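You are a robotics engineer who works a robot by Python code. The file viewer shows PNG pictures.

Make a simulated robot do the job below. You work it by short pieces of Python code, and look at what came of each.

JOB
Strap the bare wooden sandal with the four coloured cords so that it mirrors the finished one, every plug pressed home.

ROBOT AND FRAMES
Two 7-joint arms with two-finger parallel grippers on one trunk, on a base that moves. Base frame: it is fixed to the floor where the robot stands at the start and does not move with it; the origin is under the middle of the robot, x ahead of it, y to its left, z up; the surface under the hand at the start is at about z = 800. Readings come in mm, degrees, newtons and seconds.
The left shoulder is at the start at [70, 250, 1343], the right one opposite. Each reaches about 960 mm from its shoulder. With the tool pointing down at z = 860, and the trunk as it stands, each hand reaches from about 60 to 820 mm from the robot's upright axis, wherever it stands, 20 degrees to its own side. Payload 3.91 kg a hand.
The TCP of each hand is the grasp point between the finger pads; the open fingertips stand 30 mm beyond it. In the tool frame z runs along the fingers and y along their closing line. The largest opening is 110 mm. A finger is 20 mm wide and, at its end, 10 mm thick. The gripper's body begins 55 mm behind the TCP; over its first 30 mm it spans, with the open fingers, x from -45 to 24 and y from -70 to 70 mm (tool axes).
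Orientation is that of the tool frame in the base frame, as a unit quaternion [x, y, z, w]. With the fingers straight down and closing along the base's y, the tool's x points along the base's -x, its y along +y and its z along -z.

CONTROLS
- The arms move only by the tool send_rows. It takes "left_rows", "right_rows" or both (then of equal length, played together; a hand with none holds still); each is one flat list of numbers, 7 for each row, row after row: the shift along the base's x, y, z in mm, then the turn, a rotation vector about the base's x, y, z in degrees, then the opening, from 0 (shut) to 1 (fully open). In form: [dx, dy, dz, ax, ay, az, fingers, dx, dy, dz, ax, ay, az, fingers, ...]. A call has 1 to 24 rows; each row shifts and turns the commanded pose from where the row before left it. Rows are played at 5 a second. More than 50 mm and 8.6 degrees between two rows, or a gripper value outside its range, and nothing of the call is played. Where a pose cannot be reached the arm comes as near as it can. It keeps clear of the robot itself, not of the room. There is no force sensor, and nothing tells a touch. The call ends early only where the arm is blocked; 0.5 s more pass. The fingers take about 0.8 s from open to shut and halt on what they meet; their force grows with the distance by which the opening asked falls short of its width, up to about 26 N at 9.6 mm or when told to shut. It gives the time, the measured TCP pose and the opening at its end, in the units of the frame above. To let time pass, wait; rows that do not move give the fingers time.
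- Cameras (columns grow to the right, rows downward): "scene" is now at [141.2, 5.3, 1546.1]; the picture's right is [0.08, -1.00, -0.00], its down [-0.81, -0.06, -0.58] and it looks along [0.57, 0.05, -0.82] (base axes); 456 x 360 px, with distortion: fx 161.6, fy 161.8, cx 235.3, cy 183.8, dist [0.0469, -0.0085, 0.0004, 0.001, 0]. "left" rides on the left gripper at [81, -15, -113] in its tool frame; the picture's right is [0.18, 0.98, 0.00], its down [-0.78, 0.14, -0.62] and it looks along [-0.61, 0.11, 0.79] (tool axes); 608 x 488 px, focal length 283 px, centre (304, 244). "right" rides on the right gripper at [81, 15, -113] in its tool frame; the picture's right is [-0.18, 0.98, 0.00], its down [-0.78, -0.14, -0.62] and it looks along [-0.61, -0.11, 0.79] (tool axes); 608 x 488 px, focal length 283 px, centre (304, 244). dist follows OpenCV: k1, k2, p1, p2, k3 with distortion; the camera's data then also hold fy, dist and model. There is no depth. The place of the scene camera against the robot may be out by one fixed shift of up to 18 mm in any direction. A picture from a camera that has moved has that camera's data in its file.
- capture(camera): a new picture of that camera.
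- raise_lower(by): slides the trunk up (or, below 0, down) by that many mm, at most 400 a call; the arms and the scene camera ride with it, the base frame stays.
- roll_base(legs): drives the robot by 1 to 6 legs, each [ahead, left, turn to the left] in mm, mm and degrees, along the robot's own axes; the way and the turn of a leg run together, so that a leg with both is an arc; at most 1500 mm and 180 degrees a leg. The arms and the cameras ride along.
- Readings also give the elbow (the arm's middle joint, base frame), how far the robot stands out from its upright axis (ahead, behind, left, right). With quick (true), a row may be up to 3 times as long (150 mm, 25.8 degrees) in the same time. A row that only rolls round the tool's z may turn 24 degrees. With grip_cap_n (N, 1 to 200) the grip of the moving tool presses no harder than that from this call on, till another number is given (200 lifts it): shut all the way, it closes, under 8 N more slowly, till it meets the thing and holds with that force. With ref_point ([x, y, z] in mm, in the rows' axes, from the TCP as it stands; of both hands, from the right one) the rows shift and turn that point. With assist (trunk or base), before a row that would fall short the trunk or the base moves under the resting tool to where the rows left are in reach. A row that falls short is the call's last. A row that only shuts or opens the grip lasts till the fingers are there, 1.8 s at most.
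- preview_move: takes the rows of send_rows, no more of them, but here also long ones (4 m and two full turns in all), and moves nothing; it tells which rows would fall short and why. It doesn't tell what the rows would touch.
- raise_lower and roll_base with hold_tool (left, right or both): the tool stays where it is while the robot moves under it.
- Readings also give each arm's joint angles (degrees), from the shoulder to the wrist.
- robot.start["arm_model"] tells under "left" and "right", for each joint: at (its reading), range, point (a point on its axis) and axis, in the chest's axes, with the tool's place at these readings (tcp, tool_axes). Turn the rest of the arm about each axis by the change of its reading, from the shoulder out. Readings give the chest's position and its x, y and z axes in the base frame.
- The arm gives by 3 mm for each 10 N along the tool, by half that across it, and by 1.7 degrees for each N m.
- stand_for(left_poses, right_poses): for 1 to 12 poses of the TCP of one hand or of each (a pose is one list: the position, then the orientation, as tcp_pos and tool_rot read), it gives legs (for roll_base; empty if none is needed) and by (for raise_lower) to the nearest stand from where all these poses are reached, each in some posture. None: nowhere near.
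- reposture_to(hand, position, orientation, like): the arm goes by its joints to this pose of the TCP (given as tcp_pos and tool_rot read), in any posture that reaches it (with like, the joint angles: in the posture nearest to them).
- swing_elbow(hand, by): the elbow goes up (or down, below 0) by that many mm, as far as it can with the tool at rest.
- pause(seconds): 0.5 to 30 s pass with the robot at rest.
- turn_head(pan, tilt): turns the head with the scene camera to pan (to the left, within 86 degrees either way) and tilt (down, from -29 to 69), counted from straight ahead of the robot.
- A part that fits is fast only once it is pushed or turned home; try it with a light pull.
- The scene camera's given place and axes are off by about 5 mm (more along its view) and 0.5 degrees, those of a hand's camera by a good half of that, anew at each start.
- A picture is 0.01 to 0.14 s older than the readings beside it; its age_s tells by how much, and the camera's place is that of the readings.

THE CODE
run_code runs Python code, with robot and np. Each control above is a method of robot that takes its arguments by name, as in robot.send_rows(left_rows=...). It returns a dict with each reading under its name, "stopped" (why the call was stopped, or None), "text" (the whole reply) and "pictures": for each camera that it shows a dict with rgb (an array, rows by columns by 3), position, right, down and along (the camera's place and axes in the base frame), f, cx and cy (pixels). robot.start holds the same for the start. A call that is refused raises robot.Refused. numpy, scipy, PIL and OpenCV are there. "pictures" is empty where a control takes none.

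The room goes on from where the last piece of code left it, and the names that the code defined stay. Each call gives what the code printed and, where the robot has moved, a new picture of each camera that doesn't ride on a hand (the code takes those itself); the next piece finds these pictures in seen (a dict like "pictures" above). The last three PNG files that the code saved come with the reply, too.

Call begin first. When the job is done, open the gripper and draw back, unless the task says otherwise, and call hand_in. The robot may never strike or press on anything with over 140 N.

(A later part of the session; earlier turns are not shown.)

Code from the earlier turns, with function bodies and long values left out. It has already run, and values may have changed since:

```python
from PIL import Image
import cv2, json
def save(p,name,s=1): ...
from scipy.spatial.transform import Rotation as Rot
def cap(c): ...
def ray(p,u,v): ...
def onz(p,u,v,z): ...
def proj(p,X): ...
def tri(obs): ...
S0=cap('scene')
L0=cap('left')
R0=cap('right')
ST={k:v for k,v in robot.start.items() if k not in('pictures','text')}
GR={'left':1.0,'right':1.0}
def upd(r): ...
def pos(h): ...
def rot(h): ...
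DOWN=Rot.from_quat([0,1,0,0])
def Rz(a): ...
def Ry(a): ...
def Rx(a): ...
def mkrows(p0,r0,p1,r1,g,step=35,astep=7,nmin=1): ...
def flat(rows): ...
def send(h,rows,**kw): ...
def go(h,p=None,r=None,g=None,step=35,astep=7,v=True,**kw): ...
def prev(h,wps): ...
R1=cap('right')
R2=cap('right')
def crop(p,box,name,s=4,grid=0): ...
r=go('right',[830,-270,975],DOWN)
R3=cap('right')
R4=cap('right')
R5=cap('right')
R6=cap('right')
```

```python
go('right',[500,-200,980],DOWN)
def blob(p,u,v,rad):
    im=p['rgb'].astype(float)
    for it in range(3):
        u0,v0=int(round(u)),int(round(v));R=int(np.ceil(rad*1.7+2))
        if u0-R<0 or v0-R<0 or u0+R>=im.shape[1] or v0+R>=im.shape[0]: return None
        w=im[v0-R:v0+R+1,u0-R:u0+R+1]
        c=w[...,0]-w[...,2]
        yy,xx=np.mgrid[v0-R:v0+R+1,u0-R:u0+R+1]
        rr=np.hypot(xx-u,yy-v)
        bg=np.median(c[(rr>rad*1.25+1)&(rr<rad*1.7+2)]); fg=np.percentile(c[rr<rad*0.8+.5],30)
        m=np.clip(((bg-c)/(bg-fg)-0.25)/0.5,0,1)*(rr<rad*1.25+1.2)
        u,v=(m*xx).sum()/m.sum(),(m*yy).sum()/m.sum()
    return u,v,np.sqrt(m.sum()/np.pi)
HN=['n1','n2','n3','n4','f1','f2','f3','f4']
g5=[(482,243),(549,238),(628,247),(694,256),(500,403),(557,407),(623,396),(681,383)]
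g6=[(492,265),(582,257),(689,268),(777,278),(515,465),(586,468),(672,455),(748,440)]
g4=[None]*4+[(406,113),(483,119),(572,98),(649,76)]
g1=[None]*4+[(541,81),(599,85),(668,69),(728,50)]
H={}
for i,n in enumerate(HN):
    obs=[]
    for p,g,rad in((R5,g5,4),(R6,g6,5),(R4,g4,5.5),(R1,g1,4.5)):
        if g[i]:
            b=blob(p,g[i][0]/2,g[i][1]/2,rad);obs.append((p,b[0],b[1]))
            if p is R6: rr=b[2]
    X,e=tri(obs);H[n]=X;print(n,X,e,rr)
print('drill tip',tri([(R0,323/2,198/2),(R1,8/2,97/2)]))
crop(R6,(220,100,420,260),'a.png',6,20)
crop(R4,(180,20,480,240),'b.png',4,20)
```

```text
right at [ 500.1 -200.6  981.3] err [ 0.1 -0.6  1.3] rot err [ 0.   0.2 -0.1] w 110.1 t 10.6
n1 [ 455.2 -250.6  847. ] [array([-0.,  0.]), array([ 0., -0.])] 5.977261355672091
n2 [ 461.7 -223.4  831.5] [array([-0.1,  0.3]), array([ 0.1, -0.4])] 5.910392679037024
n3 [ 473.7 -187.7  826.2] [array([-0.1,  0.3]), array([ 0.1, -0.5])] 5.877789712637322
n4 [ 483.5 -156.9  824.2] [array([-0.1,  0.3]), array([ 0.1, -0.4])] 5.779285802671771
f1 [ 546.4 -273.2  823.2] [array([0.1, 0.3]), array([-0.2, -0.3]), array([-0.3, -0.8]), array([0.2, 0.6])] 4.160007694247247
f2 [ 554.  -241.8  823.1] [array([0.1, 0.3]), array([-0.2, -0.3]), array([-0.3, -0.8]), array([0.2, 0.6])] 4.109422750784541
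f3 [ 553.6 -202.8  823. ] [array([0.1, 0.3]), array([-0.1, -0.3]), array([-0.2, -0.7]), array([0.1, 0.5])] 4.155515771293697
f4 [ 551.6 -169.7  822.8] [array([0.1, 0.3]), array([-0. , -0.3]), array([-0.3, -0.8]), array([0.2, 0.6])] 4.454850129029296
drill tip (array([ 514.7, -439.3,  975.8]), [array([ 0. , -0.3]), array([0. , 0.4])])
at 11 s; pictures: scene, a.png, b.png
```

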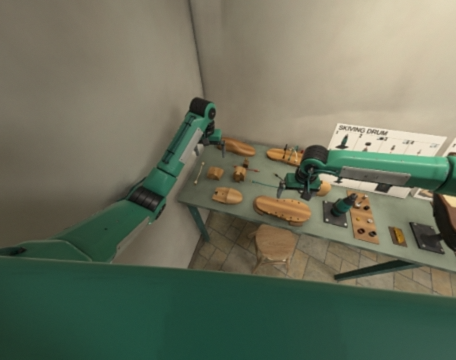

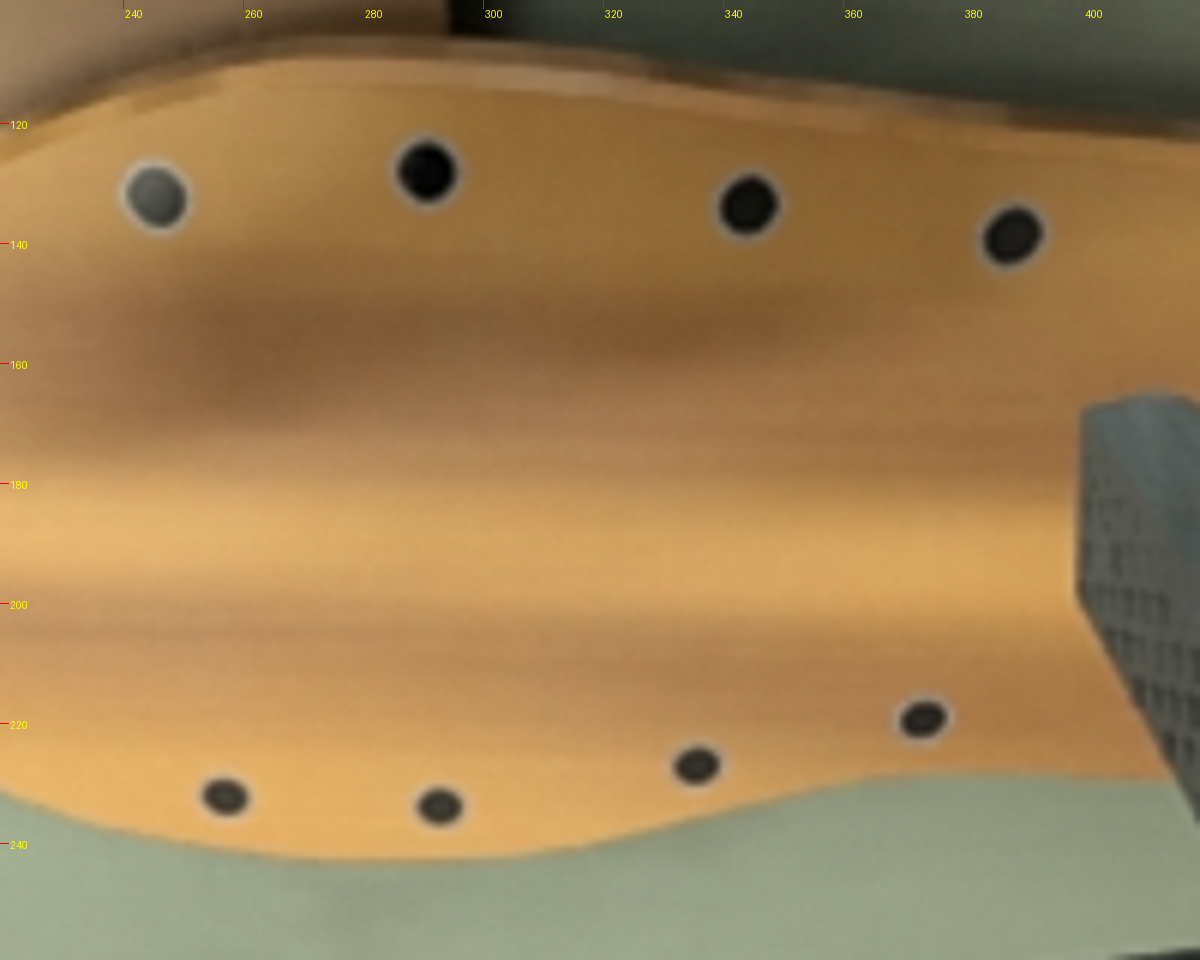

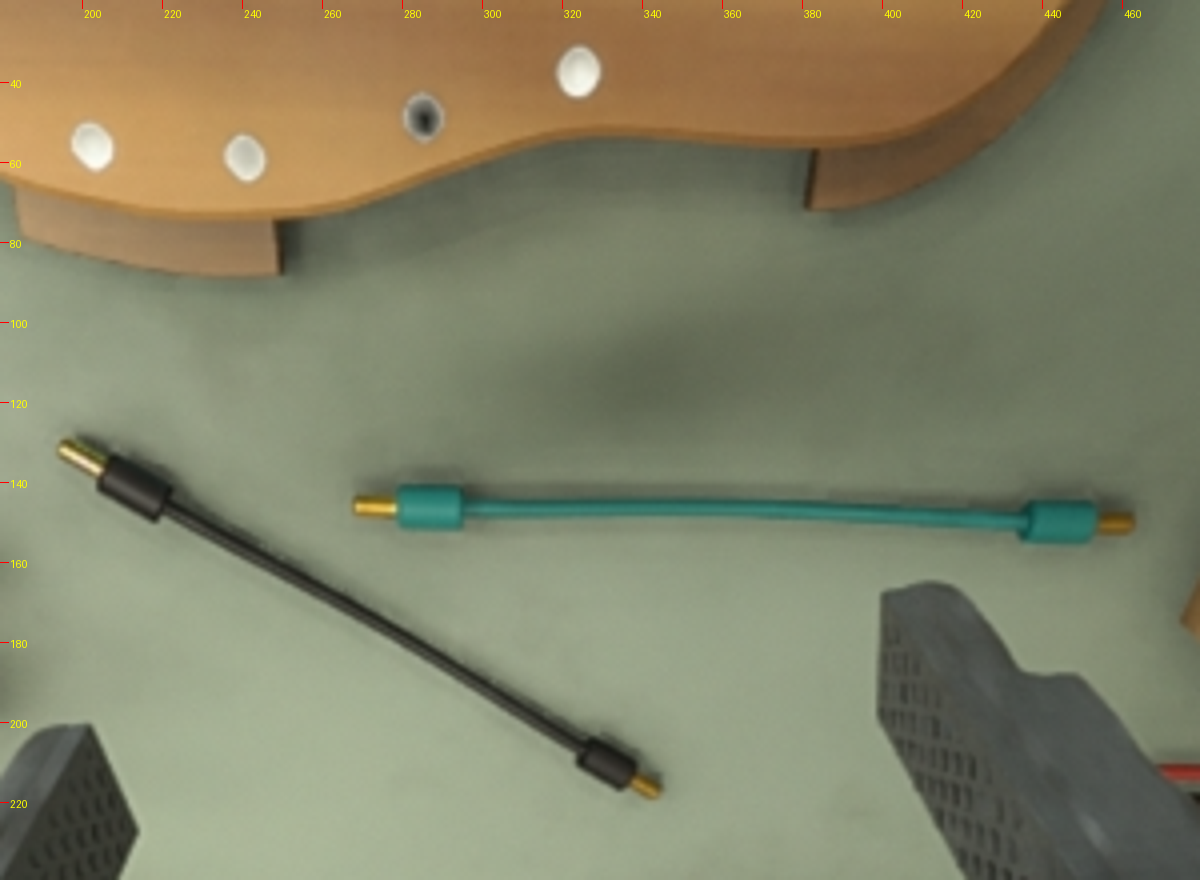

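```python
def ins_rot(az,e=45):
    # gripper body lies toward azimuth az from the fingertips, at elevation e; camera on the az side
    u=np.array([np.cos(np.radians(az)),np.sin(np.radians(az)),0]);ez=np.array([0,0,1.]);e=np.radians(e)
    z=-(np.cos(e)*u+np.sin(e)*ez);x=np.sin(e)*u-np.cos(e)*ez
    return Rot.from_matrix(np.stack([x,np.cross(z,x),z],1))
# pick-up pose for a pin pointing to azimuth az is ins_rot(az,e+90)
CAMT={'right':np.array([81,15,-113.]),'left':np.array([81,-15,-113.])}
def look(h,R,target,off):
    # target at tool-frame offset
    return np.array(target,float)-R.apply(off)
C=np.array([512,-213,823.])
views=[(180,90,[10,0,90]),(180,65,[0,0,100]),(180,110,[10,0,110]),(135,90,[10,0,100]),(90,90,[10,0,100]),(90,65,[0,0,110]),(45,90,[10,0,100]),(0,90,[10,0,100]),(-10,65,[0,0,100]),(-10,110,[10,0,110])]
wps=[(look('right',ins_rot(a,e),C,o),ins_rot(a,e)) for a,e,o in views]
for w in wps: print(w[0])
print(prev('right',wps))
AM=robot.start['arm_model']
def fk(h,q,chest=None):
    m=AM[h];T=Rot.identity();t=np.zeros(3);pts=[]
    for i in range(7):
        p=np.array(m['point'][i]);a=np.array(m['axis'][i]);a=a/np.linalg.norm(a)
        pts.append(T.apply(p)+t)
        Ri=Rot.from_rotvec(a*np.radians(q[i]-m['at'][i]))
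        t=T.apply(p-Ri.apply(p))+t;T=T*Ri
    pts.append(T.apply(m['tcp'])+t)
    Rt=T*Rot.from_matrix(np.array(m['tool_axes']).T)
    c=np.array(ST['chest position']) if chest is None else np.array(chest);Rc=Rot.from_matrix(np.array(ST['chest axes']).T)
    return Rc.apply(np.array(pts))+c,Rc*Rt
print(fk('right',ST['right_joint angles'])[0],pos('right'),ST['right_elbow'])
```

```text
[ 522. -213.  913.]
[ 469.7 -213.   913.6]
[ 559.  -213.   922.9]
[ 519.1 -220.1  923. ]
[ 512. -223.  923.]
[ 512.  -166.5  922.7]
[ 504.9 -220.1  923. ]
[ 502. -213.  923.]
[ 553.6 -220.3  913.6]
[ 465.7 -204.8  922.9]
every row is in reach
[[  70.4 -173.8 1345.4]
 [  70.4 -249.4 1345.4]
 [ 150.5 -336.5 1325.3]
 [ 350.4 -526.  1271.3]
 [ 409.1 -427.4 1236. ]
 [ 497.1 -200.3 1173.2]
 [ 497.  -200.4 1118.3]
 [ 496.9 -200.8  983.3]] [ 500.1 -200.6  981.3] [351.8, -523.9, 1270.0]
at 11 s; pictures: scene
```

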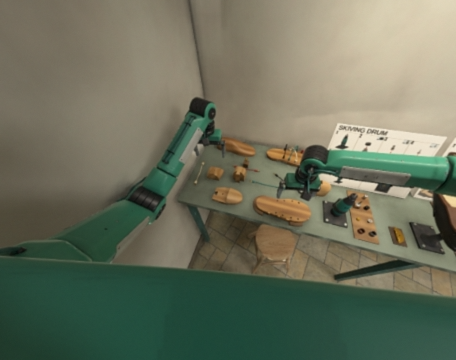

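```python
CAL={'right':[R4,R5,R6],'left':[]}
for w in wps:
    r=go('right',w[0],w[1]); 
    if r['stopped']: break
    p=cap('right');CAL['right'].append(p);print('  elbow',ST['right_elbow'],ST['right_joint angles'])
def sheet(ps,name,cols=4,s=0.6,box=None):
    ims=[Image.fromarray(p['rgb'] if isinstance(p,dict) else p) for p in ps]
    if box: ims=[i.crop(box) for i in ims]
    ims=[i.resize((int(i.width*s),int(i.height*s)),Image.LANCZOS) for i in ims]
    w,h=ims[0].size;o=Image.new('RGB',(w*cols,h*((len(ims)+cols-1)//cols)))
    for k,i in enumerate(ims):o.paste(i,((k%cols)*w,(k//cols)*h))
    o.save(name)
sheet(CAL['right'][3:],'a.png',3,0.8,(0,0,608,320))
```

```text
right at [ 520.4 -213.9  912.9] err [-1.6 -0.9 -0.1] rot err [-0.  -0.1 -0.1] w 110.1 t 11.8
  elbow [352.3, -515.0, 1240.4] [70.3, 44.3, -101.4, 103.6, -111.1, 69.4, -115.2]
right at [ 470.1 -213.3  912.5] err [ 0.4 -0.3 -1.1] rot err [0.1 0.  0.5] w 110.1 t 13.3
  elbow [308.1, -547.0, 1226.3] [64.7, 50.9, -106.2, 122.2, -151.3, 67.7, -90.6]
right at [ 560.3 -213.   922.9] err [ 1.3  0.  -0. ] rot err [-0.1 -0.1 -0.1] w 110.1 t 15.3
  elbow [388.7, -466.3, 1238.4] [73.1, 35.9, -99.9, 83.9, -87.0, 82.1, -132.3]
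right at [ 518.9 -218.8  923.4] err [-0.2  1.3  0.4] rot err [-0.2 -0.2 -0.2] w 110.1 t 17.0
  elbow [349.6, -523.0, 1248.1] [71.7, 45.6, -101.8, 105.3, -110.4, 70.0, -70.2]
right at [ 511.6 -224.1  922.3] err [-0.4 -1.1 -0.7] rot err [ 0.2  0.3 -0.2] w 110.1 t 18.8
  elbow [337.5, -527.8, 1234.9] [68.1, 47.0, -97.4, 106.2, -111.6, 72.3, -26.4]
right at [ 511.5 -165.   922.7] err [-0.5  1.5  0. ] rot err [-0.1  0.1  0.2] w 110.1 t 20.6
  elbow [412.0, -418.8, 1223.5] [71.4, 27.9, -104.0, 99.5, -116.7, 95.7, -12.3]
right at [ 505.8 -222.4  923.5] err [ 0.9 -2.3  0.5] rot err [ 0.1 -0.2 -0.1] w 110.1 t 22.7
  elbow [324.9, -530.8, 1211.9] [63.3, 47.5, -91.5, 107.5, -114.4, 75.6, 18.5]
right at [ 500.6 -212.9  921.9] err [-1.4  0.1 -1.1] rot err [0.  0.3 0.5] w 110.1 t 24.5
  elbow [317.9, -526.3, 1193.3] [58.2, 46.4, -85.2, 107.7, -116.5, 79.5, 62.6]
right at [ 554.6 -221.5  912.3] err [ 1.  -1.2 -1.3] rot err [ 0.1 -0.1 -0.5] w 110.1 t 25.8
  elbow [360.7, -475.1, 1182.9] [60.8, 36.8, -82.3, 80.6, -91.5, 91.0, 53.0]
right at [ 465.5 -202.9  925.5] err [-0.2  1.9  2.6] rot err [-0.5 -0.1 -0.3] w 110.1 t 28.2
  elbow [296.5, -537.6, 1186.4] [54.7, 48.8, -91.0, 121.9, -145.4, 79.6, 90.5]
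at 28 s; pictures: scene, a.png
```

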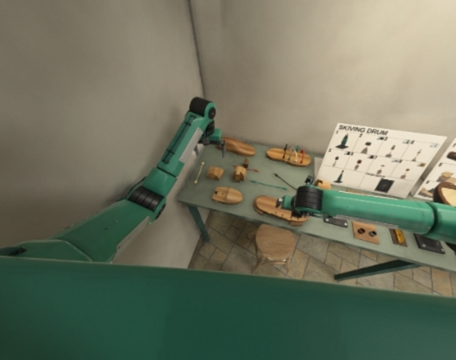

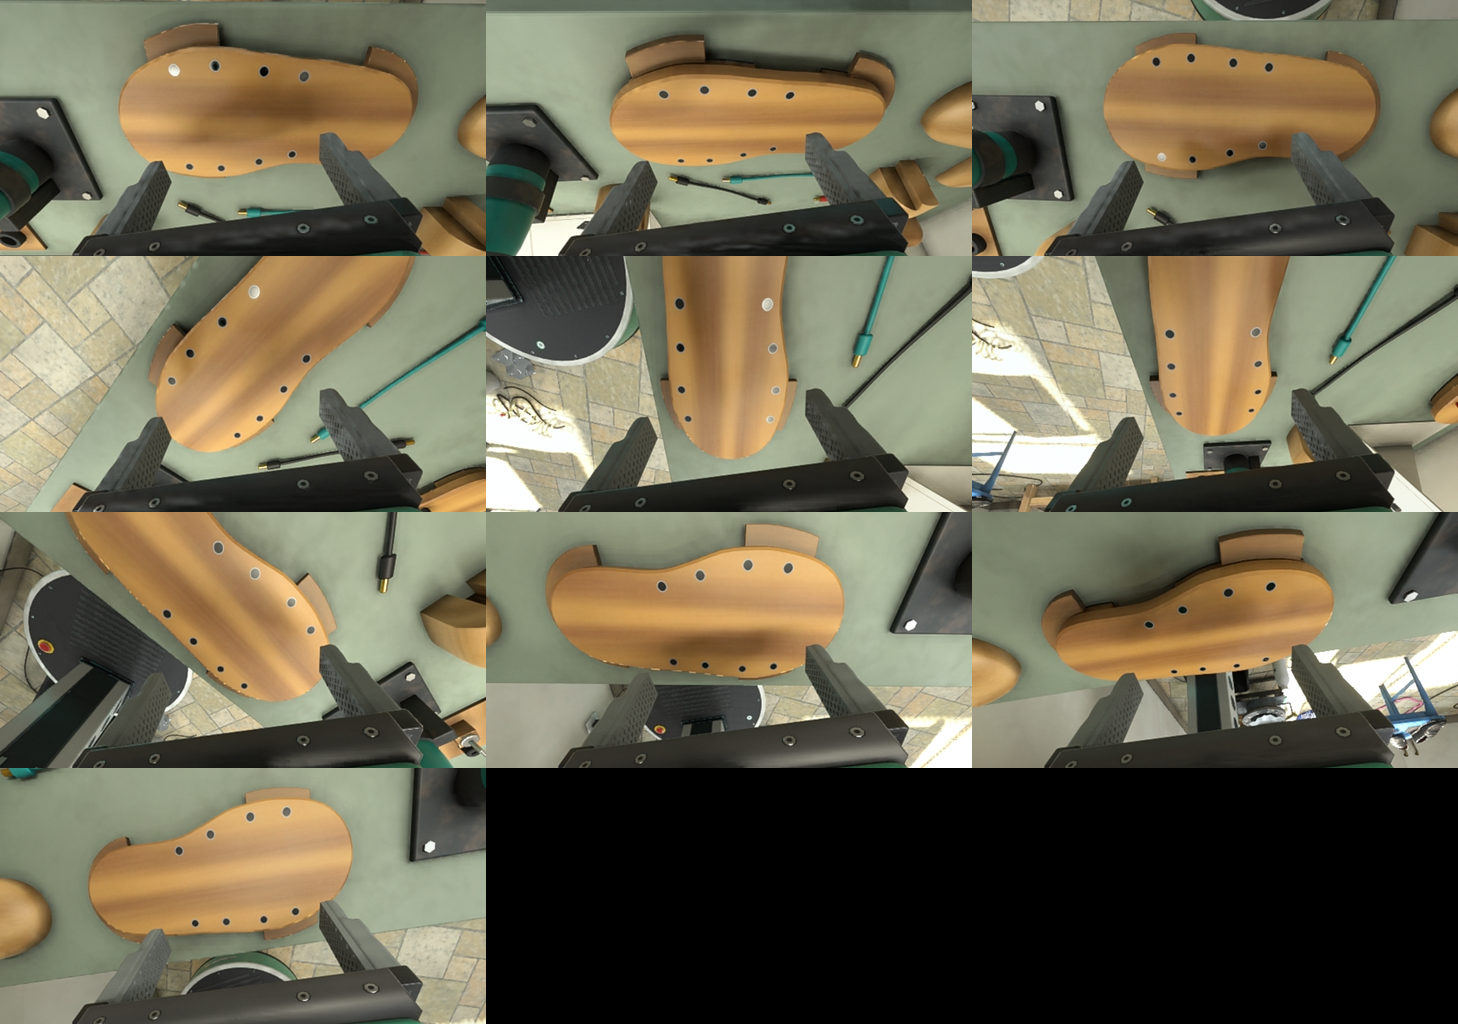

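```python
from scipy.optimize import least_squares
from scipy.ndimage import map_coordinates
CORR={'left':np.zeros(6),'right':np.zeros(6)}
def corr(p,c):
    # c: shift (mm) and turn (deg) in the camera's own axes
    M=np.stack([p.get('right0',p['right']),p.get('down0',p['down']),p.get('along0',p['along'])],1)
    M=Rot.from_matrix(M).as_matrix()
    P0=np.array(p.get('position0',p['position']),float)
    M2=M@Rot.from_rotvec(np.radians(c[3:6])).as_matrix()
    q=dict(p);q.update(right0=M[:,0],down0=M[:,1],along0=M[:,2],position0=P0,right=M2[:,0],down=M2[:,1],along=M2[:,2],position=P0+M@c[:3])
    return q
def rect(p,c,half,res,ex=(1,0,0),ey=(0,1,0)):
    a=np.arange(-half,half+1e-6,res);A,B=np.meshgrid(a,a)
    X=np.array(c)+A[...,None]*np.array(ex)+B[...,None]*np.array(ey)
    uv=proj(p,X).astype(np.float32)
    return cv2.remap(p['rgb'],uv[...,0],uv[...,1],cv2.INTER_CUBIC),A,B,uv
def findhole(p,X0,srch=9):
    X=np.array(X0,float)
    for it in range(4):
        w,A,B,uv=rect(p,X,srch+1,0.25)
        if uv.min()<1 or uv[...,0].max()>606 or uv[...,1].max()>486: return None
        w=w.astype(float);c=w[...,0]-w[...,2];rr=np.hypot(A,B)
        bg=np.median(c[(rr>6)&(rr<8.5)]);fg=np.percentile(c[rr<4],30)
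        if bg-fg<25: return None
        m=np.clip(((bg-c)/(bg-fg)-0.3)/0.4,0,1)*(rr<(srch-1 if it<2 else 6))
        X=X+[(m*A).sum()/m.sum(),(m*B).sum()/m.sum(),0]
    rad=np.sqrt(m.sum()/np.pi)*0.25
    if not 3.6<rad<5.3: return None
    return proj(p,X),rad
for i,n in enumerate(HN):
    b=blob(R6,g6[i][0]/2,g6[i][1]/2,5);H[n]=onz(R6,b[0],b[1],823)
def bundle(hands):
    OB=[]
    for h in hands:
        for k,p in enumerate(CAL[h]):
            for i,n in enumerate(HN):
                f=findhole(corr(p,CORR[h]),H[n])
                if f: OB.append((h,k,i,f[0],f[1]))
    keys=[(h,k) for h in hands for k in range(len(CAL[h]))]
    def res(x,show=False):
        Hh=x[:24].reshape(8,3);out=[]
        cs={h:x[24+6*j:30+6*j] for j,h in enumerate(hands)}
        d=x[24+6*len(hands):].reshape(-1,6)
        cam={key:corr(CAL[key[0]][key[1]],cs[key[0]]+d[j]) for j,key in enumerate(keys)}
        for h,k,i,uv,rad in OB: out+=list((proj(cam[h,k],Hh[i])-uv)/0.15)
        out+=list((d/np.array([.3,.3,.3,.07,.07,.07])).ravel())
        for h in hands: out+=list(cs[h]/np.array([3,3,3,.4,.4,.4]))
        return np.array(out)
    x0=np.r_[np.array([H[n] for n in HN]).ravel(),np.concatenate([CORR[h] for h in hands]),np.zeros(6*len(keys))]
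    s=least_squares(res,x0,loss='soft_l1')
    with np.printoptions(precision=2):
        for i,n in enumerate(HN): H[n]=s.x[3*i:3*i+3];print(n,H[n])
        for j,h in enumerate(hands): CORR[h]=s.x[24+6*j:30+6*j];print(h,CORR[h])
        cov=np.linalg.inv(s.jac.T@s.jac);print('sd',np.sqrt(np.diag(cov))[:24+6*len(hands)])
        print(s.x[24+6*len(hands):].reshape(-1,6))
        print('n',len(OB),'px rms',np.sqrt(np.mean(s.fun[:2*len(OB)]**2))*.15,'rad',np.median([o[4] for o in OB]))
bundle(['right']);bundle(['right'])
```

```text
n1 [ 462.8  -254.18  828.39]
n2 [ 465.64 -222.16  828.35]
n3 [ 476.23 -185.47  828.32]
n4 [ 485.47 -154.62  828.3 ]
f1 [ 548.01 -270.21  828.28]
f2 [ 555.49 -239.    828.29]
f3 [ 554.93 -200.19  828.28]
f4 [ 552.78 -167.2   828.28]
right [ 1.42  2.93 -1.52  0.04  0.33 -0.01]
sd [0.32 0.28 0.71 0.28 0.23 0.72 0.25 0.24 0.73 0.28 0.31 0.73 0.3  0.33
 0.71 0.28 0.26 0.71 0.28 0.22 0.72 0.31 0.27 0.73 0.46 0.71 1.05 0.07
 0.15 0.13]
[[-0.1  -0.12 -0.34  0.12 -0.03 -0.02]
 [-0.19  0.42 -0.15 -0.12 -0.02 -0.07]
 [-0.11  0.53 -0.95 -0.05  0.01 -0.05]
 [ 0.62  0.1   0.08 -0.01  0.07  0.03]
 [ 0.26 -0.43  0.15  0.04  0.03  0.  ]
 [ 0.46  0.43 -0.2  -0.04  0.02  0.08]
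 [-0.46 -0.33  0.36  0.04 -0.02 -0.04]
 [ 0.15 -0.27  0.29  0.05  0.05  0.03]
 [-0.33 -0.19  0.26  0.03 -0.03 -0.04]
 [-0.03  0.26  0.26 -0.05 -0.02  0.04]
 [-0.18 -0.72 -0.24  0.09 -0.06  0.02]
 [ 0.22  0.27 -0.06 -0.13  0.02  0.02]
 [ 0.    0.    0.    0.    0.    0.  ]]
n 84 px rms 0.047057179459368596 rad 4.181687121598436
n1 [ 462.87 -254.3   828.68]
n2 [ 465.69 -222.26  828.68]
n3 [ 476.3  -185.56  828.67]
n4 [ 485.52 -154.7   828.67]
f1 [ 548.06 -270.3   828.63]
f2 [ 555.54 -239.1   828.64]
f3 [ 555.   -200.29  828.61]
f4 [ 552.84 -167.3   828.59]
right [ 1.43  3.39 -1.79  0.06  0.32 -0.02]
sd [0.3  0.27 0.69 0.26 0.21 0.7  0.23 0.22 0.7  0.25 0.3  0.7  0.29 0.32
 0.68 0.28 0.25 0.69 0.27 0.21 0.69 0.3  0.26 0.69 0.39 0.67 1.06 0.06
 0.13 0.11]
[[-0.11 -0.15 -0.27  0.12 -0.04 -0.01]
 [-0.21  0.41 -0.12 -0.12 -0.03 -0.06]
 [-0.14  0.47 -0.93 -0.05  0.   -0.04]
 [ 0.59  0.05  0.12 -0.    0.07  0.03]
 [ 0.23 -0.45  0.26  0.04  0.03  0.01]
 [ 0.39  0.28 -0.19 -0.03  0.02  0.09]
 [-0.43 -0.39  0.43  0.04 -0.03 -0.03]
 [ 0.21 -0.35  0.35  0.06  0.06  0.04]
 [-0.24 -0.23  0.42  0.03 -0.02 -0.03]
 [ 0.06  0.19  0.17 -0.04 -0.01  0.06]
 [-0.13 -0.93 -0.23  0.1  -0.05  0.04]
 [ 0.32  0.16 -0.03 -0.14  0.04  0.01]
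 [-0.22  1.5  -0.32 -0.03 -0.02 -0.1 ]]
n 100 px rms 0.049123766838891234 rad 4.12711076109769
at 28 s; pictures: none, as the robot has not moved
```

```python
def cap(c):
    r=upd(robot.capture(camera=c)); p=r['pictures'][c]
    p['tcp']={h:pos(h) for h in('left','right')};p['rot']={h:rot(h) for h in('left','right')};p['cam']=c
    return corr(p,CORR[c]) if c in CORR else p
for u,v in((643,636),(600,722),(565,800)): print('floor-wall',onz(S0,u/3,v/3,0))
for u,v in((1058,0),(677,583)): print('table left edge',onz(L0,u/2,v/2,800))
R5c=corr(R5,CORR['right']);R2c=corr(R2,CORR['right'])
for u,v in((1020,0),(985,105)): print('floor-wall',onz(R5c,u/2,v/2,0))
for u,v in((0,125),(1216,142)): print('table near edge',onz(R5c,u/2,v/2,800))
for u,v in((200,472),(1216,476)): print('table far edge',onz(R2c,u/2,v/2,800))
def top(p,x0,x1,y0,y1,z,res,name,grid=50):
    xs=np.arange(x1,x0,-res);ys=np.arange(y1,y0,-res);Y,X=np.meshgrid(ys,xs)
    uv=proj(p,np.stack([X,Y,X*0+z],-1)).astype(np.float32)
    im=np.ascontiguousarray(cv2.remap(p['rgb'],uv[...,0],uv[...,1],cv2.INTER_CUBIC))
    for x in np.arange(np.ceil(x0/grid)*grid,x1,grid):
        for y in np.arange(np.ceil(y0/grid)*grid,y1,grid): cv2.drawMarker(im,(int((y1-y)/res),int((x1-x)/res)),(0,0,255),cv2.MARKER_CROSS,5,1)
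        cv2.putText(im,str(int(x)),(2,int((x1-x)/res)),0,0.4,(255,255,0),1)
    for y in np.arange(np.ceil(y0/grid)*grid,y1,grid): cv2.putText(im,str(int(y)),(int((y1-y)/res)-10,12),0,0.4,(255,255,0),1)
    if name: Image.fromarray(im).save(name)
    return im
top(S0,350,1100,-600,450,800,0.8,'a.png')
top(corr(R0,CORR['right']),400,1000,-600,200,803,0.7,'b.png')
```

```text
floor-wall [853.4 282.5   0. ]
floor-wall [556.1 370.6   0. ]
floor-wall [337.6 424.3   0. ]
table left edge [539.8 347.9 800. ]
table left edge [944.  275.3 800. ]
floor-wall [451.  437.2   0. ]
floor-wall [579.5 415.9   0. ]
table near edge [ 379.4 -466.   800. ]
table near edge [484.4  98.7 800. ]
table far edge [ 900.9 -571.6  800. ]
table far edge [1037.2  168.7  800. ]
at 28 s; pictures: a.png, b.png
```

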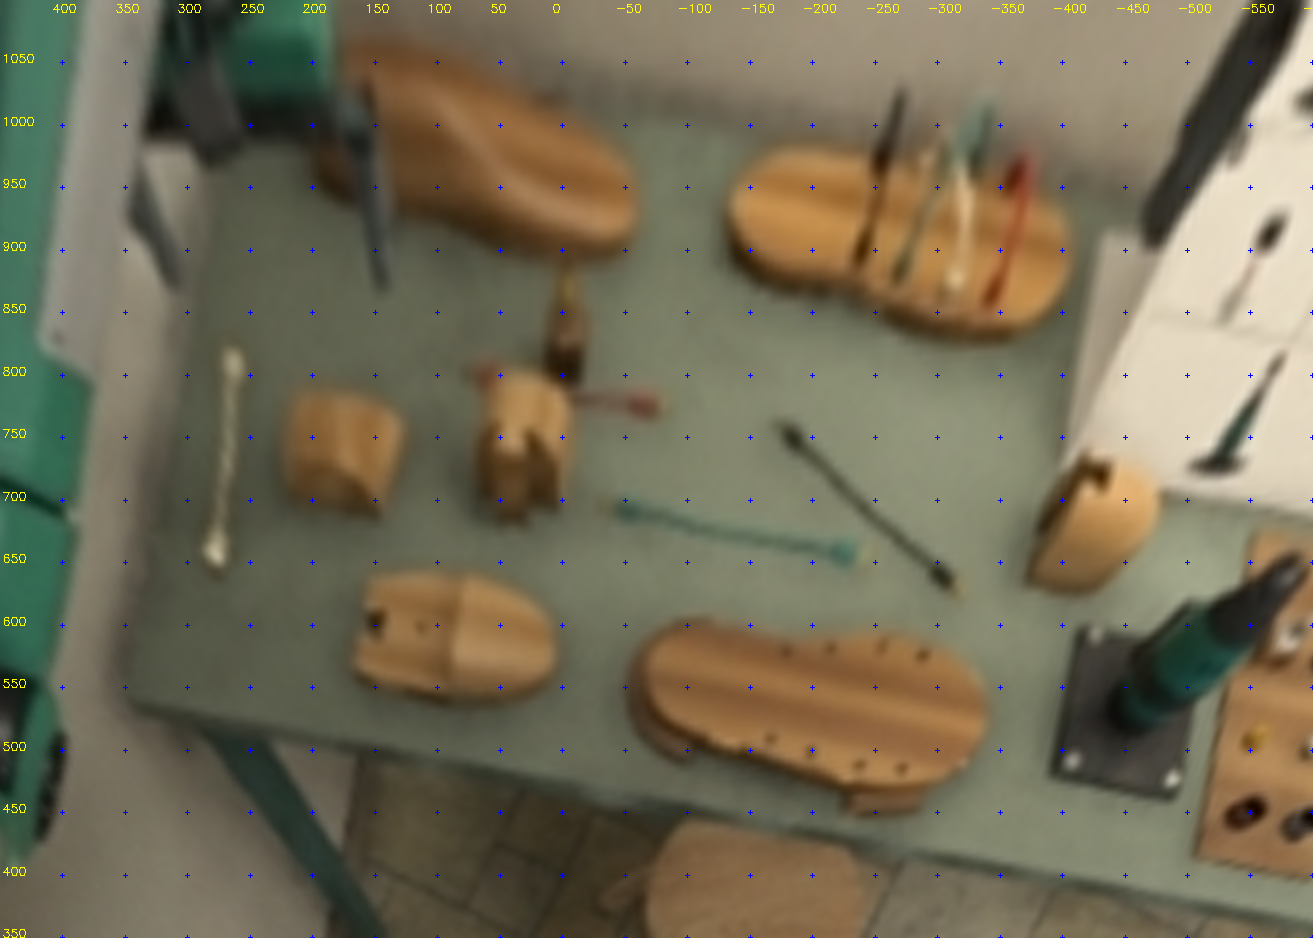

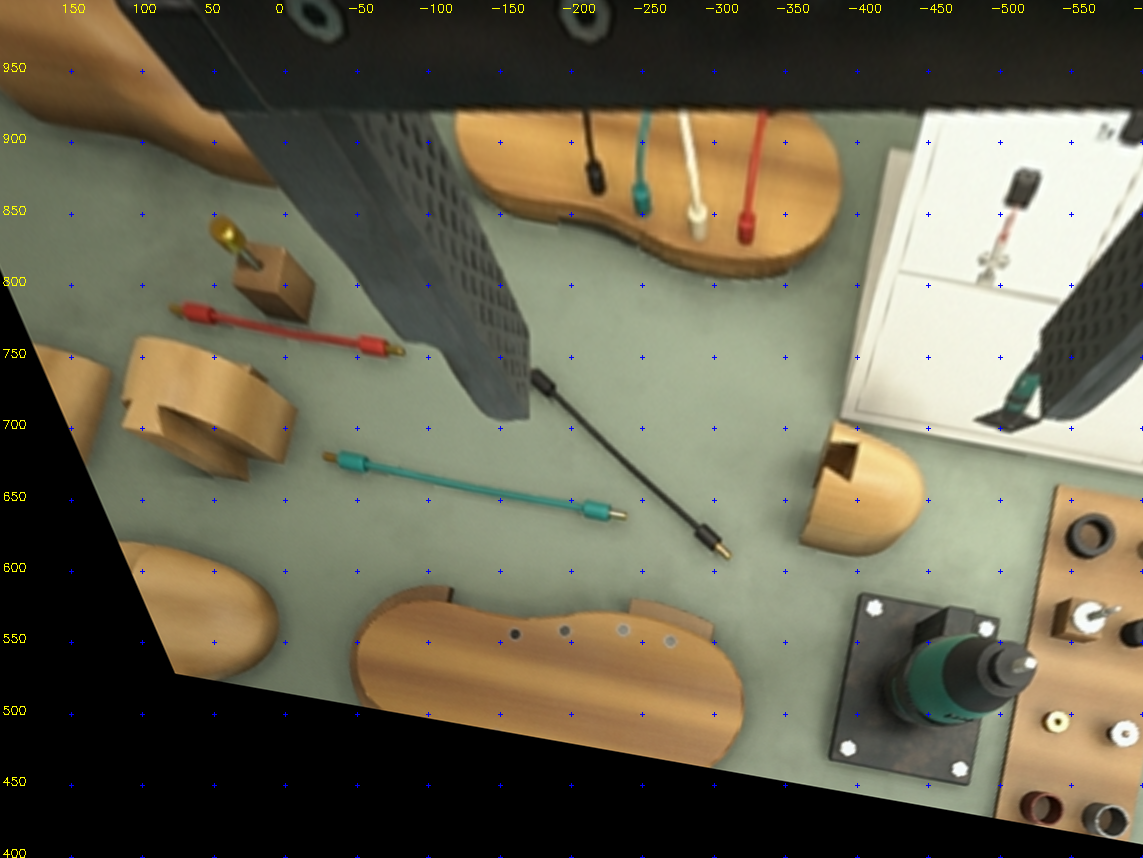

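```python
def wallgap(P): return ((392-0.18*(P[0]-447))-P[1])*0.984
go('right',[520,-250,1060],ins_rot(0,90))
go('right',[600,-400,1130],ins_rot(0,90))
print(ST['right_elbow'],ST['right_joint angles'])
def goL(p,r=None,g=None,seg=60,aseg=15,mingap=88,**kw):
    p0,r0=pos('left'),rot('left');p=np.array(p,float);r=r0 if r is None else r
    rv=(r*r0.inv()).as_rotvec(degrees=True)
    n=int(max(1,np.ceil(np.linalg.norm(p-p0)/seg),np.ceil(np.linalg.norm(rv)/aseg)))
    for i in range(1,n+1):
        g0=wallgap(ST['left_elbow'])
        res=go('left',p0+(p-p0)*i/n,Rot.from_rotvec(rv*i/n,degrees=True)*r0,g,v=(i==n),**kw)
        g1=wallgap(ST['left_elbow'])
        if res['stopped']: return False
        if g1<mingap and g1<g0-1: print('elbow near wall',ST['left_elbow'],g1);return False
    print('  elbow',ST['left_elbow'],'gap',round(g1),ST['left_joint angles'],ST['stands out'])
    return True
print(wallgap(ST['left_elbow']))
ok=goL([660,130,1020],DOWN)
if ok: ok=goL([650,60,1000],DOWN)
L1=cap('left');save(L1,'a.png',2)
```

```text
right at [ 520.5 -251.2 1059.8] err [ 0.5 -1.2 -0.2] rot err [0.5 0.2 0.2] w 110.1 t 29.8
right at [ 600.7 -400.5 1128.2] err [ 0.7 -0.5 -1.8] rot err [-0.3 -0.2  0.2] w 110.1 t 31.6
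[279.8, -588.6, 1307.4] [78.5, 60.8, -77.5, 96.0, -95.8, 92.8, 34.2]
95.40470399999995
left at [ 657.5  132.6 1021.1] err [-2.5  2.6  1.1] rot err [0.1 0.1 0. ] w 110.0 t 33.2
  elbow [355.3, 300.5, 1067.7] gap 106 [43.8, 8.9, -30.0, 81.8, 29.3, -115.7, 31.2] [715.0, 290.0, 378.0, 668.0]
left at [ 649.9   61.2 1000.2] err [-0.1  1.2  0.2] rot err [-0.3 -0.3  0. ] w 110.0 t 34.9
  elbow [354.4, 259.2, 1060.3] gap 147 [43.1, 2.5, -33.3, 78.7, 26.1, -112.9, 35.3] [708.0, 290.0, 331.0, 668.0]
at 35 s; pictures: scene, a.png
```

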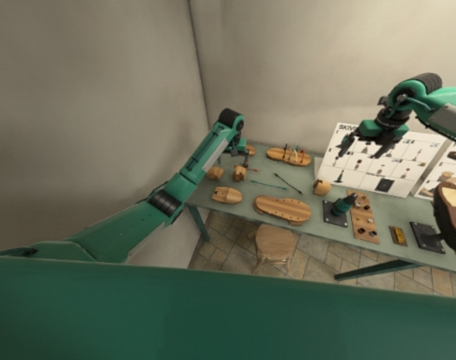

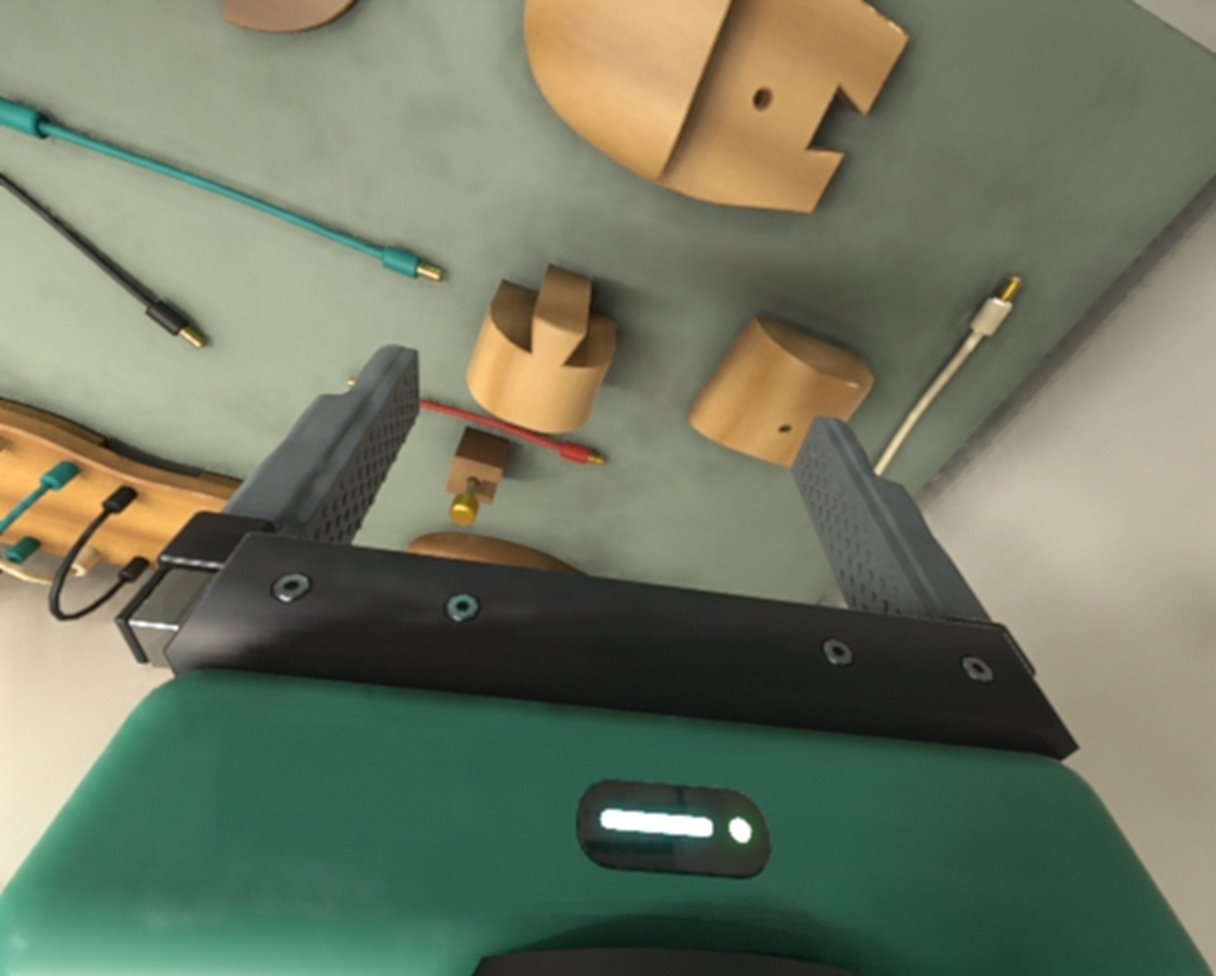

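```python
viewsL=[(180,90,[10,0,150]),(180,90,[10,0,90]),(180,65,[0,0,100]),(170,55,[0,0,100]),(180,105,[10,0,110]),(135,90,[10,0,100]),(90,90,[10,0,100]),(90,65,[0,0,110]),(45,90,[10,0,100]),(0,90,[10,0,100])]
wl=[(look('left',ins_rot(a,e),C,o),ins_rot(a,e)) for a,e,o in viewsL]
print(prev('left',wl))
for w in wl:
    if not goL(w[0],w[1],seg=120,aseg=45): break
    CAL['left'].append(cap('left'))
sheet(CAL['left'],'a.png',3,0.8,(0,0,608,320))
```

```text
every row is in reach
left at [ 522.5 -213.6  971.5] err [ 0.5 -0.6 -1.5] rot err [-0.1  0.2 -0.1] w 110.0 t 38.7
  elbow [371.0, 128.3, 1113.1] gap 273 [51.3, -15.3, -66.6, 66.3, 41.5, -100.1, 68.7] [707.0, 290.0, 319.0, 670.0]
left at [ 521.1 -212.1  914.3] err [-0.9  0.9  1.3] rot err [-0.3  0.3  0. ] w 110.0 t 39.6
  elbow [356.4, 124.5, 1096.3] gap 279 [48.1, -15.6, -68.3, 60.9, 39.1, -93.8, 66.2] [708.0, 290.0, 320.0, 669.0]
left at [ 470.6 -213.7  912.8] err [ 0.9 -0.7 -0.8] rot err [-0.3 -0.1  0.3] w 110.0 t 40.9
  elbow [343.5, 156.3, 1067.7] gap 250 [44.2, -10.7, -82.9, 80.2, 17.5, -92.9, 84.1] [707.0, 290.0, 316.0, 669.0]
left at [ 456.1 -202.1  905. ] err [0.6 0.9 0.1] rot err [ 0.3  0.  -0. ] w 110.0 t 42.0
  elbow [345.9, 187.7, 1060.5] gap 219 [44.4, -6.0, -90.0, 87.5, 9.6, -88.0, 82.3] [707.0, 290.0, 313.0, 669.0]
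left at [ 551.1 -214.1  924.9] err [ 1.  -1.1 -1.8] rot err [-0.1  0.1  0.1] w 110.0 t 44.9
  elbow [395.3, 95.2, 1165.1] gap 301 [60.4, -19.8, -76.5, 41.0, 67.0, -91.2, 58.8] [708.0, 290.0, 322.0, 670.0]
left at [ 518.8 -220.3  922.2] err [-0.3 -0.2 -0.8] rot err [ 0.7  0.1 -0.3] w 110.0 t 47.5
  elbow [405.0, 134.2, 1160.3] gap 261 [61.1, -14.3, -87.2, 60.3, 60.5, -85.0, 30.0] [707.0, 290.0, 319.0, 669.0]
left at [ 514.1 -224.   924.2] err [ 2.1 -1.   1.2] rot err [-0.3  0.3 -0. ] w 110.0 t 49.4
  elbow [410.5, 133.8, 1175.3] gap 261 [63.8, -14.1, -91.5, 61.6, 65.4, -82.1, -12.3] [707.0, 290.0, 319.0, 670.0]
left at [ 510.5 -165.   922.9] err [-1.5  1.5  0.2] rot err [-0.1 -0.1  0.1] w 110.0 t 50.7
  elbow [404.6, 272.3, 1126.7] gap 125 [57.2, 6.0, -85.7, 83.6, 63.0, -62.3, -14.2] [707.0, 290.0, 336.0, 668.0]
left at [ 504.1 -219.5  922.4] err [-0.8  0.6 -0.6] rot err [-0.   0.4  0.5] w 110.0 t 53.3
  elbow [424.8, 135.0, 1194.5] gap 257 [66.9, -13.4, -96.9, 63.8, 70.2, -79.1, -54.0] [708.0, 290.0, 319.0, 669.0]
left at [ 502.4 -212.3  923. ] err [0.4 0.7 0. ] rot err [ 0.1 -0.1 -0.3] w 110.0 t 55.7
  elbow [429.7, 145.9, 1205.5] gap 245 [69.7, -12.6, -100.4, 66.0, 73.5, -76.9, -97.9] [707.0, 290.0, 318.0, 669.0]
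at 56 s; pictures: scene, a.png
```

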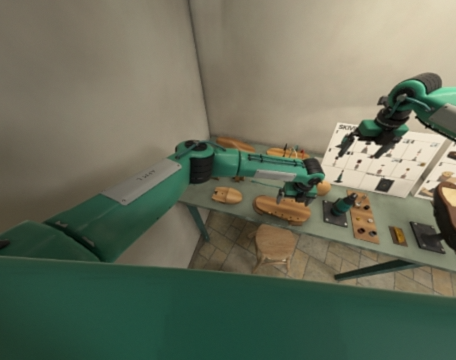

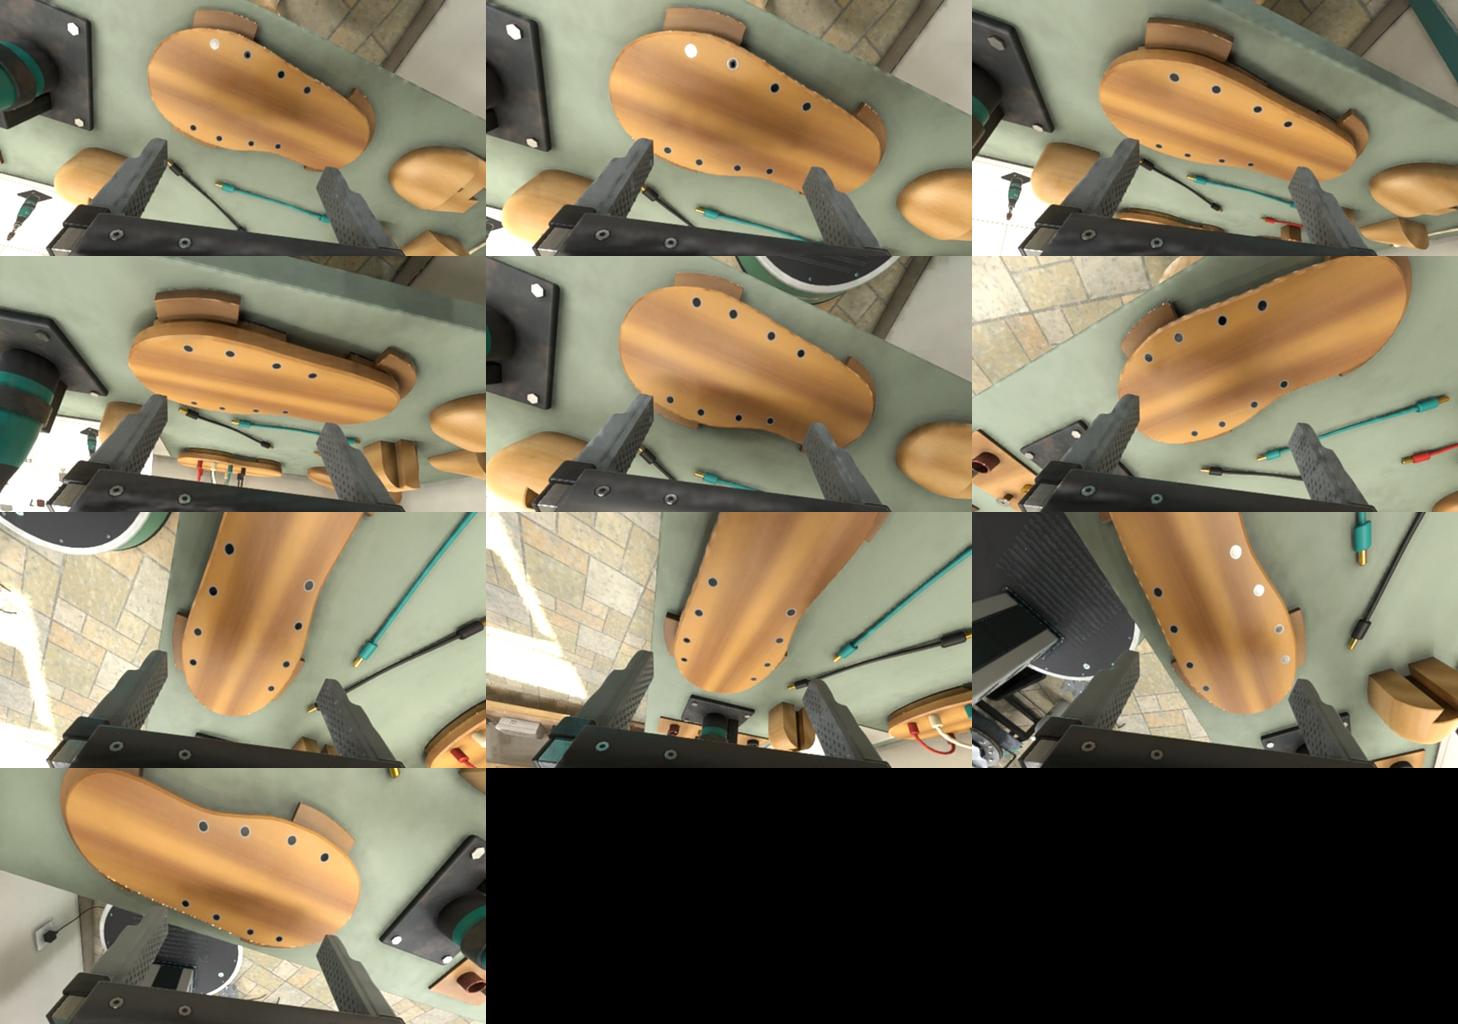

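```python
bundle(['right','left']);bundle(['right','left'])
goL([560,-120,1000],ins_rot(0,90),seg=120)
goL([600,-60,1000],ins_rot(90,90),g=0.3,seg=120,aseg=45)
print(prev('right',[([600,-330,1100],ins_rot(-90,90)),([600,-230,1020],ins_rot(-90,70))]))
```

```text
n1 [ 463.38 -254.65  828.66]
n2 [ 466.16 -222.59  828.69]
n3 [ 476.69 -185.85  828.69]
n4 [ 485.85 -154.97  828.73]
f1 [ 548.63 -270.5   828.65]
f2 [ 556.06 -239.28  828.66]
f3 [ 555.44 -200.45  828.63]
f4 [ 553.22 -167.46  828.64]
right [ 1.35  3.55 -1.85  0.05  0.4  -0.09]
left [-2.   -1.35 -1.03 -0.2  -0.04 -0.22]
sd [0.25 0.22 0.57 0.22 0.17 0.57 0.2  0.18 0.57 0.21 0.25 0.57 0.24 0.26
 0.57 0.23 0.19 0.57 0.22 0.17 0.57 0.23 0.22 0.57 0.33 0.56 0.94 0.06
 0.1  0.09 0.36 0.58 0.9  0.06 0.1  0.09]
[[-0.15 -0.11 -0.21  0.07 -0.04 -0.02]
 [-0.4   0.48 -0.02 -0.15 -0.05 -0.08]
 [-0.35  0.69 -0.67 -0.06 -0.02 -0.05]
 [ 0.38  0.19  0.35 -0.03  0.06  0.03]
 [ 0.02 -0.34  0.62  0.04  0.01  0.01]
 [ 0.21  0.5  -0.11 -0.06  0.01  0.07]
 [-0.32 -0.23  0.67  0.02 -0.02 -0.03]
 [ 0.44 -0.34  0.42  0.06  0.1   0.05]
 [-0.03 -0.25  0.6   0.05  0.01 -0.01]
 [ 0.3   0.02  0.04  0.    0.01  0.07]
 [-0.07 -1.37 -0.53  0.12 -0.04  0.03]
 [ 0.29 -0.   -0.43 -0.08  0.04  0.01]
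 [-0.21  0.9  -0.51 -0.02 -0.02 -0.11]
 [ 0.3  -0.3  -0.27  0.06  0.1   0.01]
 [ 0.06  0.49  1.41 -0.13 -0.    0.02]
 [ 0.21 -0.51 -0.88  0.02  0.01 -0.04]
 [-0.28  0.27  0.41  0.01 -0.01 -0.02]
 [ 0.3  -0.5  -0.13  0.11  0.02  0.06]
 [-0.09 -0.02 -0.1   0.   -0.03  0.  ]
 [-0.22 -1.28 -0.53  0.07 -0.02 -0.03]
 [ 0.43  0.22 -0.2  -0.02  0.04  0.02]
 [-0.22  0.35  0.91 -0.1  -0.01 -0.01]
 [-0.71  0.19  1.56 -0.07 -0.07 -0.02]]
n 180 px rms 0.04965340597723162 rad 4.121542824576366
n1 [ 463.38 -254.65  828.66]
n2 [ 466.16 -222.59  828.69]
n3 [ 476.69 -185.85  828.69]
n4 [ 485.85 -154.97  828.73]
f1 [ 548.63 -270.5   828.65]
f2 [ 556.06 -239.28  828.66]
f3 [ 555.44 -200.45  828.63]
f4 [ 553.22 -167.46  828.64]
right [ 1.35  3.55 -1.85  0.05  0.4  -0.09]
left [-2.   -1.35 -1.03 -0.2  -0.04 -0.22]
sd [0.25 0.22 0.57 0.22 0.17 0.57 0.2  0.18 0.57 0.21 0.25 0.57 0.24 0.26
 0.57 0.23 0.19 0.57 0.22 0.17 0.57 0.23 0.22 0.57 0.33 0.56 0.94 0.06
 0.1  0.09 0.36 0.58 0.9  0.06 0.1  0.09]
[[-0.15 -0.11 -0.21  0.07 -0.04 -0.02]
 [-0.39  0.48 -0.02 -0.15 -0.05 -0.08]
 [-0.35  0.69 -0.67 -0.06 -0.02 -0.05]
 [ 0.38  0.19  0.35 -0.03  0.06  0.03]
 [ 0.02 -0.34  0.62  0.04  0.01  0.01]
 [ 0.21  0.5  -0.11 -0.06  0.01  0.07]
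 [-0.32 -0.24  0.66  0.02 -0.02 -0.03]
 [ 0.44 -0.34  0.41  0.06  0.1   0.05]
 [-0.03 -0.25  0.6   0.05  0.01 -0.01]
 [ 0.31  0.02  0.04  0.    0.01  0.07]
 [-0.07 -1.37 -0.53  0.12 -0.04  0.03]
 [ 0.29 -0.   -0.43 -0.08  0.04  0.01]
 [-0.21  0.9  -0.51 -0.02 -0.02 -0.11]
 [ 0.3  -0.3  -0.27  0.06  0.1   0.01]
 [ 0.07  0.5   1.41 -0.13 -0.    0.02]
 [ 0.21 -0.51 -0.88  0.02  0.01 -0.04]
 [-0.28  0.26  0.41  0.   -0.01 -0.02]
 [ 0.3  -0.51 -0.13  0.11  0.02  0.06]
 [-0.09 -0.02 -0.1   0.   -0.03  0.  ]
 [-0.22 -1.28 -0.53  0.08 -0.02 -0.03]
 [ 0.43  0.22 -0.2  -0.02  0.04  0.02]
 [-0.22  0.35  0.91 -0.1  -0.01 -0.01]
 [-0.71  0.19  1.56 -0.07 -0.07 -0.02]]
n 180 px rms 0.04959558225378531 rad 4.125067962207634
left at [ 560.2 -120.2  999.5] err [ 0.2 -0.2 -0.5] rot err [ 0.  -0.1  0.5] w 110.0 t 58.0
  elbow [463.0, 238.4, 1248.7] gap 148 [76.8, 0.8, -95.7, 77.2, 78.0, -81.4, -101.7] [707.0, 290.0, 309.0, 669.0]
left at [600.3 -61.1 999.1] err [ 0.3 -1.1 -0.9] rot err [ 0.1  0.1 -0.5] w 32.5 t 62.4
  elbow [453.4, 277.6, 1235.7] gap 111 [74.0, 7.2, -90.0, 76.9, 74.8, -84.5, -20.1] [707.0, 290.0, 345.0, 669.0]
every row is in reach
at 62 s; pictures: scene
```

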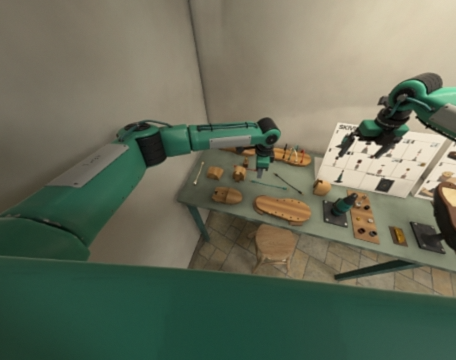

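```python
goL([600,-70,1000],ins_rot(180,90),g=0.2,seg=120,aseg=45)
go('right',[600,-330,1100],ins_rot(-90,90))
go('right',[600,-170,990],ins_rot(-90,45))
print(ST['right_elbow'],ST['right_joint angles'])
G1=cap('right');save(G1,'a.png',2)
def toolview(p,h,y,name,x0=-70,x1=130,z0=-170,z1=45,res=0.25):
    xs=np.arange(x0,x1,res);zs=np.arange(z0,z1,res);X,Z=np.meshgrid(xs,zs)
    W=p['rot'][h].apply(np.stack([X,X*0+y,Z],-1).reshape(-1,3)).reshape(X.shape+(3,))+p['tcp'][h]
    uv=proj(p,W).astype(np.float32)
    im=np.ascontiguousarray(cv2.remap(p['rgb'],uv[...,0],uv[...,1],cv2.INTER_CUBIC))
    for x in range(int(np.ceil(x0/10))*10,x1,10):
        for z in range(int(np.ceil(z0/10))*10,z1,10): cv2.drawMarker(im,(int((x-x0)/res),int((z-z0)/res)),(255,0,0),cv2.MARKER_CROSS,5,1)
        cv2.putText(im,str(x),(int((x-x0)/res)-8,12),0,0.35,(255,255,0),1)
    for z in range(int(np.ceil(z0/10))*10,z1,10): cv2.putText(im,str(z),(2,int((z-z0)/res)+4),0,0.35,(255,255,0),1)
    Image.fromarray(im).save(name)
toolview(G1,'left',-14,'b.png')
```

```text
left at [ 600.   -70.3 1001.4] err [ 0.  -0.3  1.4] rot err [-0.1 -0.1 -0.2] w 21.9 t 66.8
  elbow [446.1, 273.5, 1202.3] gap 117 [69.2, 5.8, -82.8, 76.0, 68.4, -89.4, 68.8] [707.0, 290.0, 340.0, 669.0]
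right at [ 600.2 -329.1 1100.3] err [0.2 0.9 0.3] rot err [-0.   0.2 -0.5] w 110.1 t 69.8
right at [ 599.4 -169.5  988.9] err [-0.6  0.5 -1.1] rot err [-0.  -0.3 -0. ] w 110.1 t 71.7
[302.6, -525.9, 1168.8] [51.2, 46.3, -66.0, 90.9, -77.0, 58.5, 117.0]
at 72 s; pictures: scene, a.png, b.png
```

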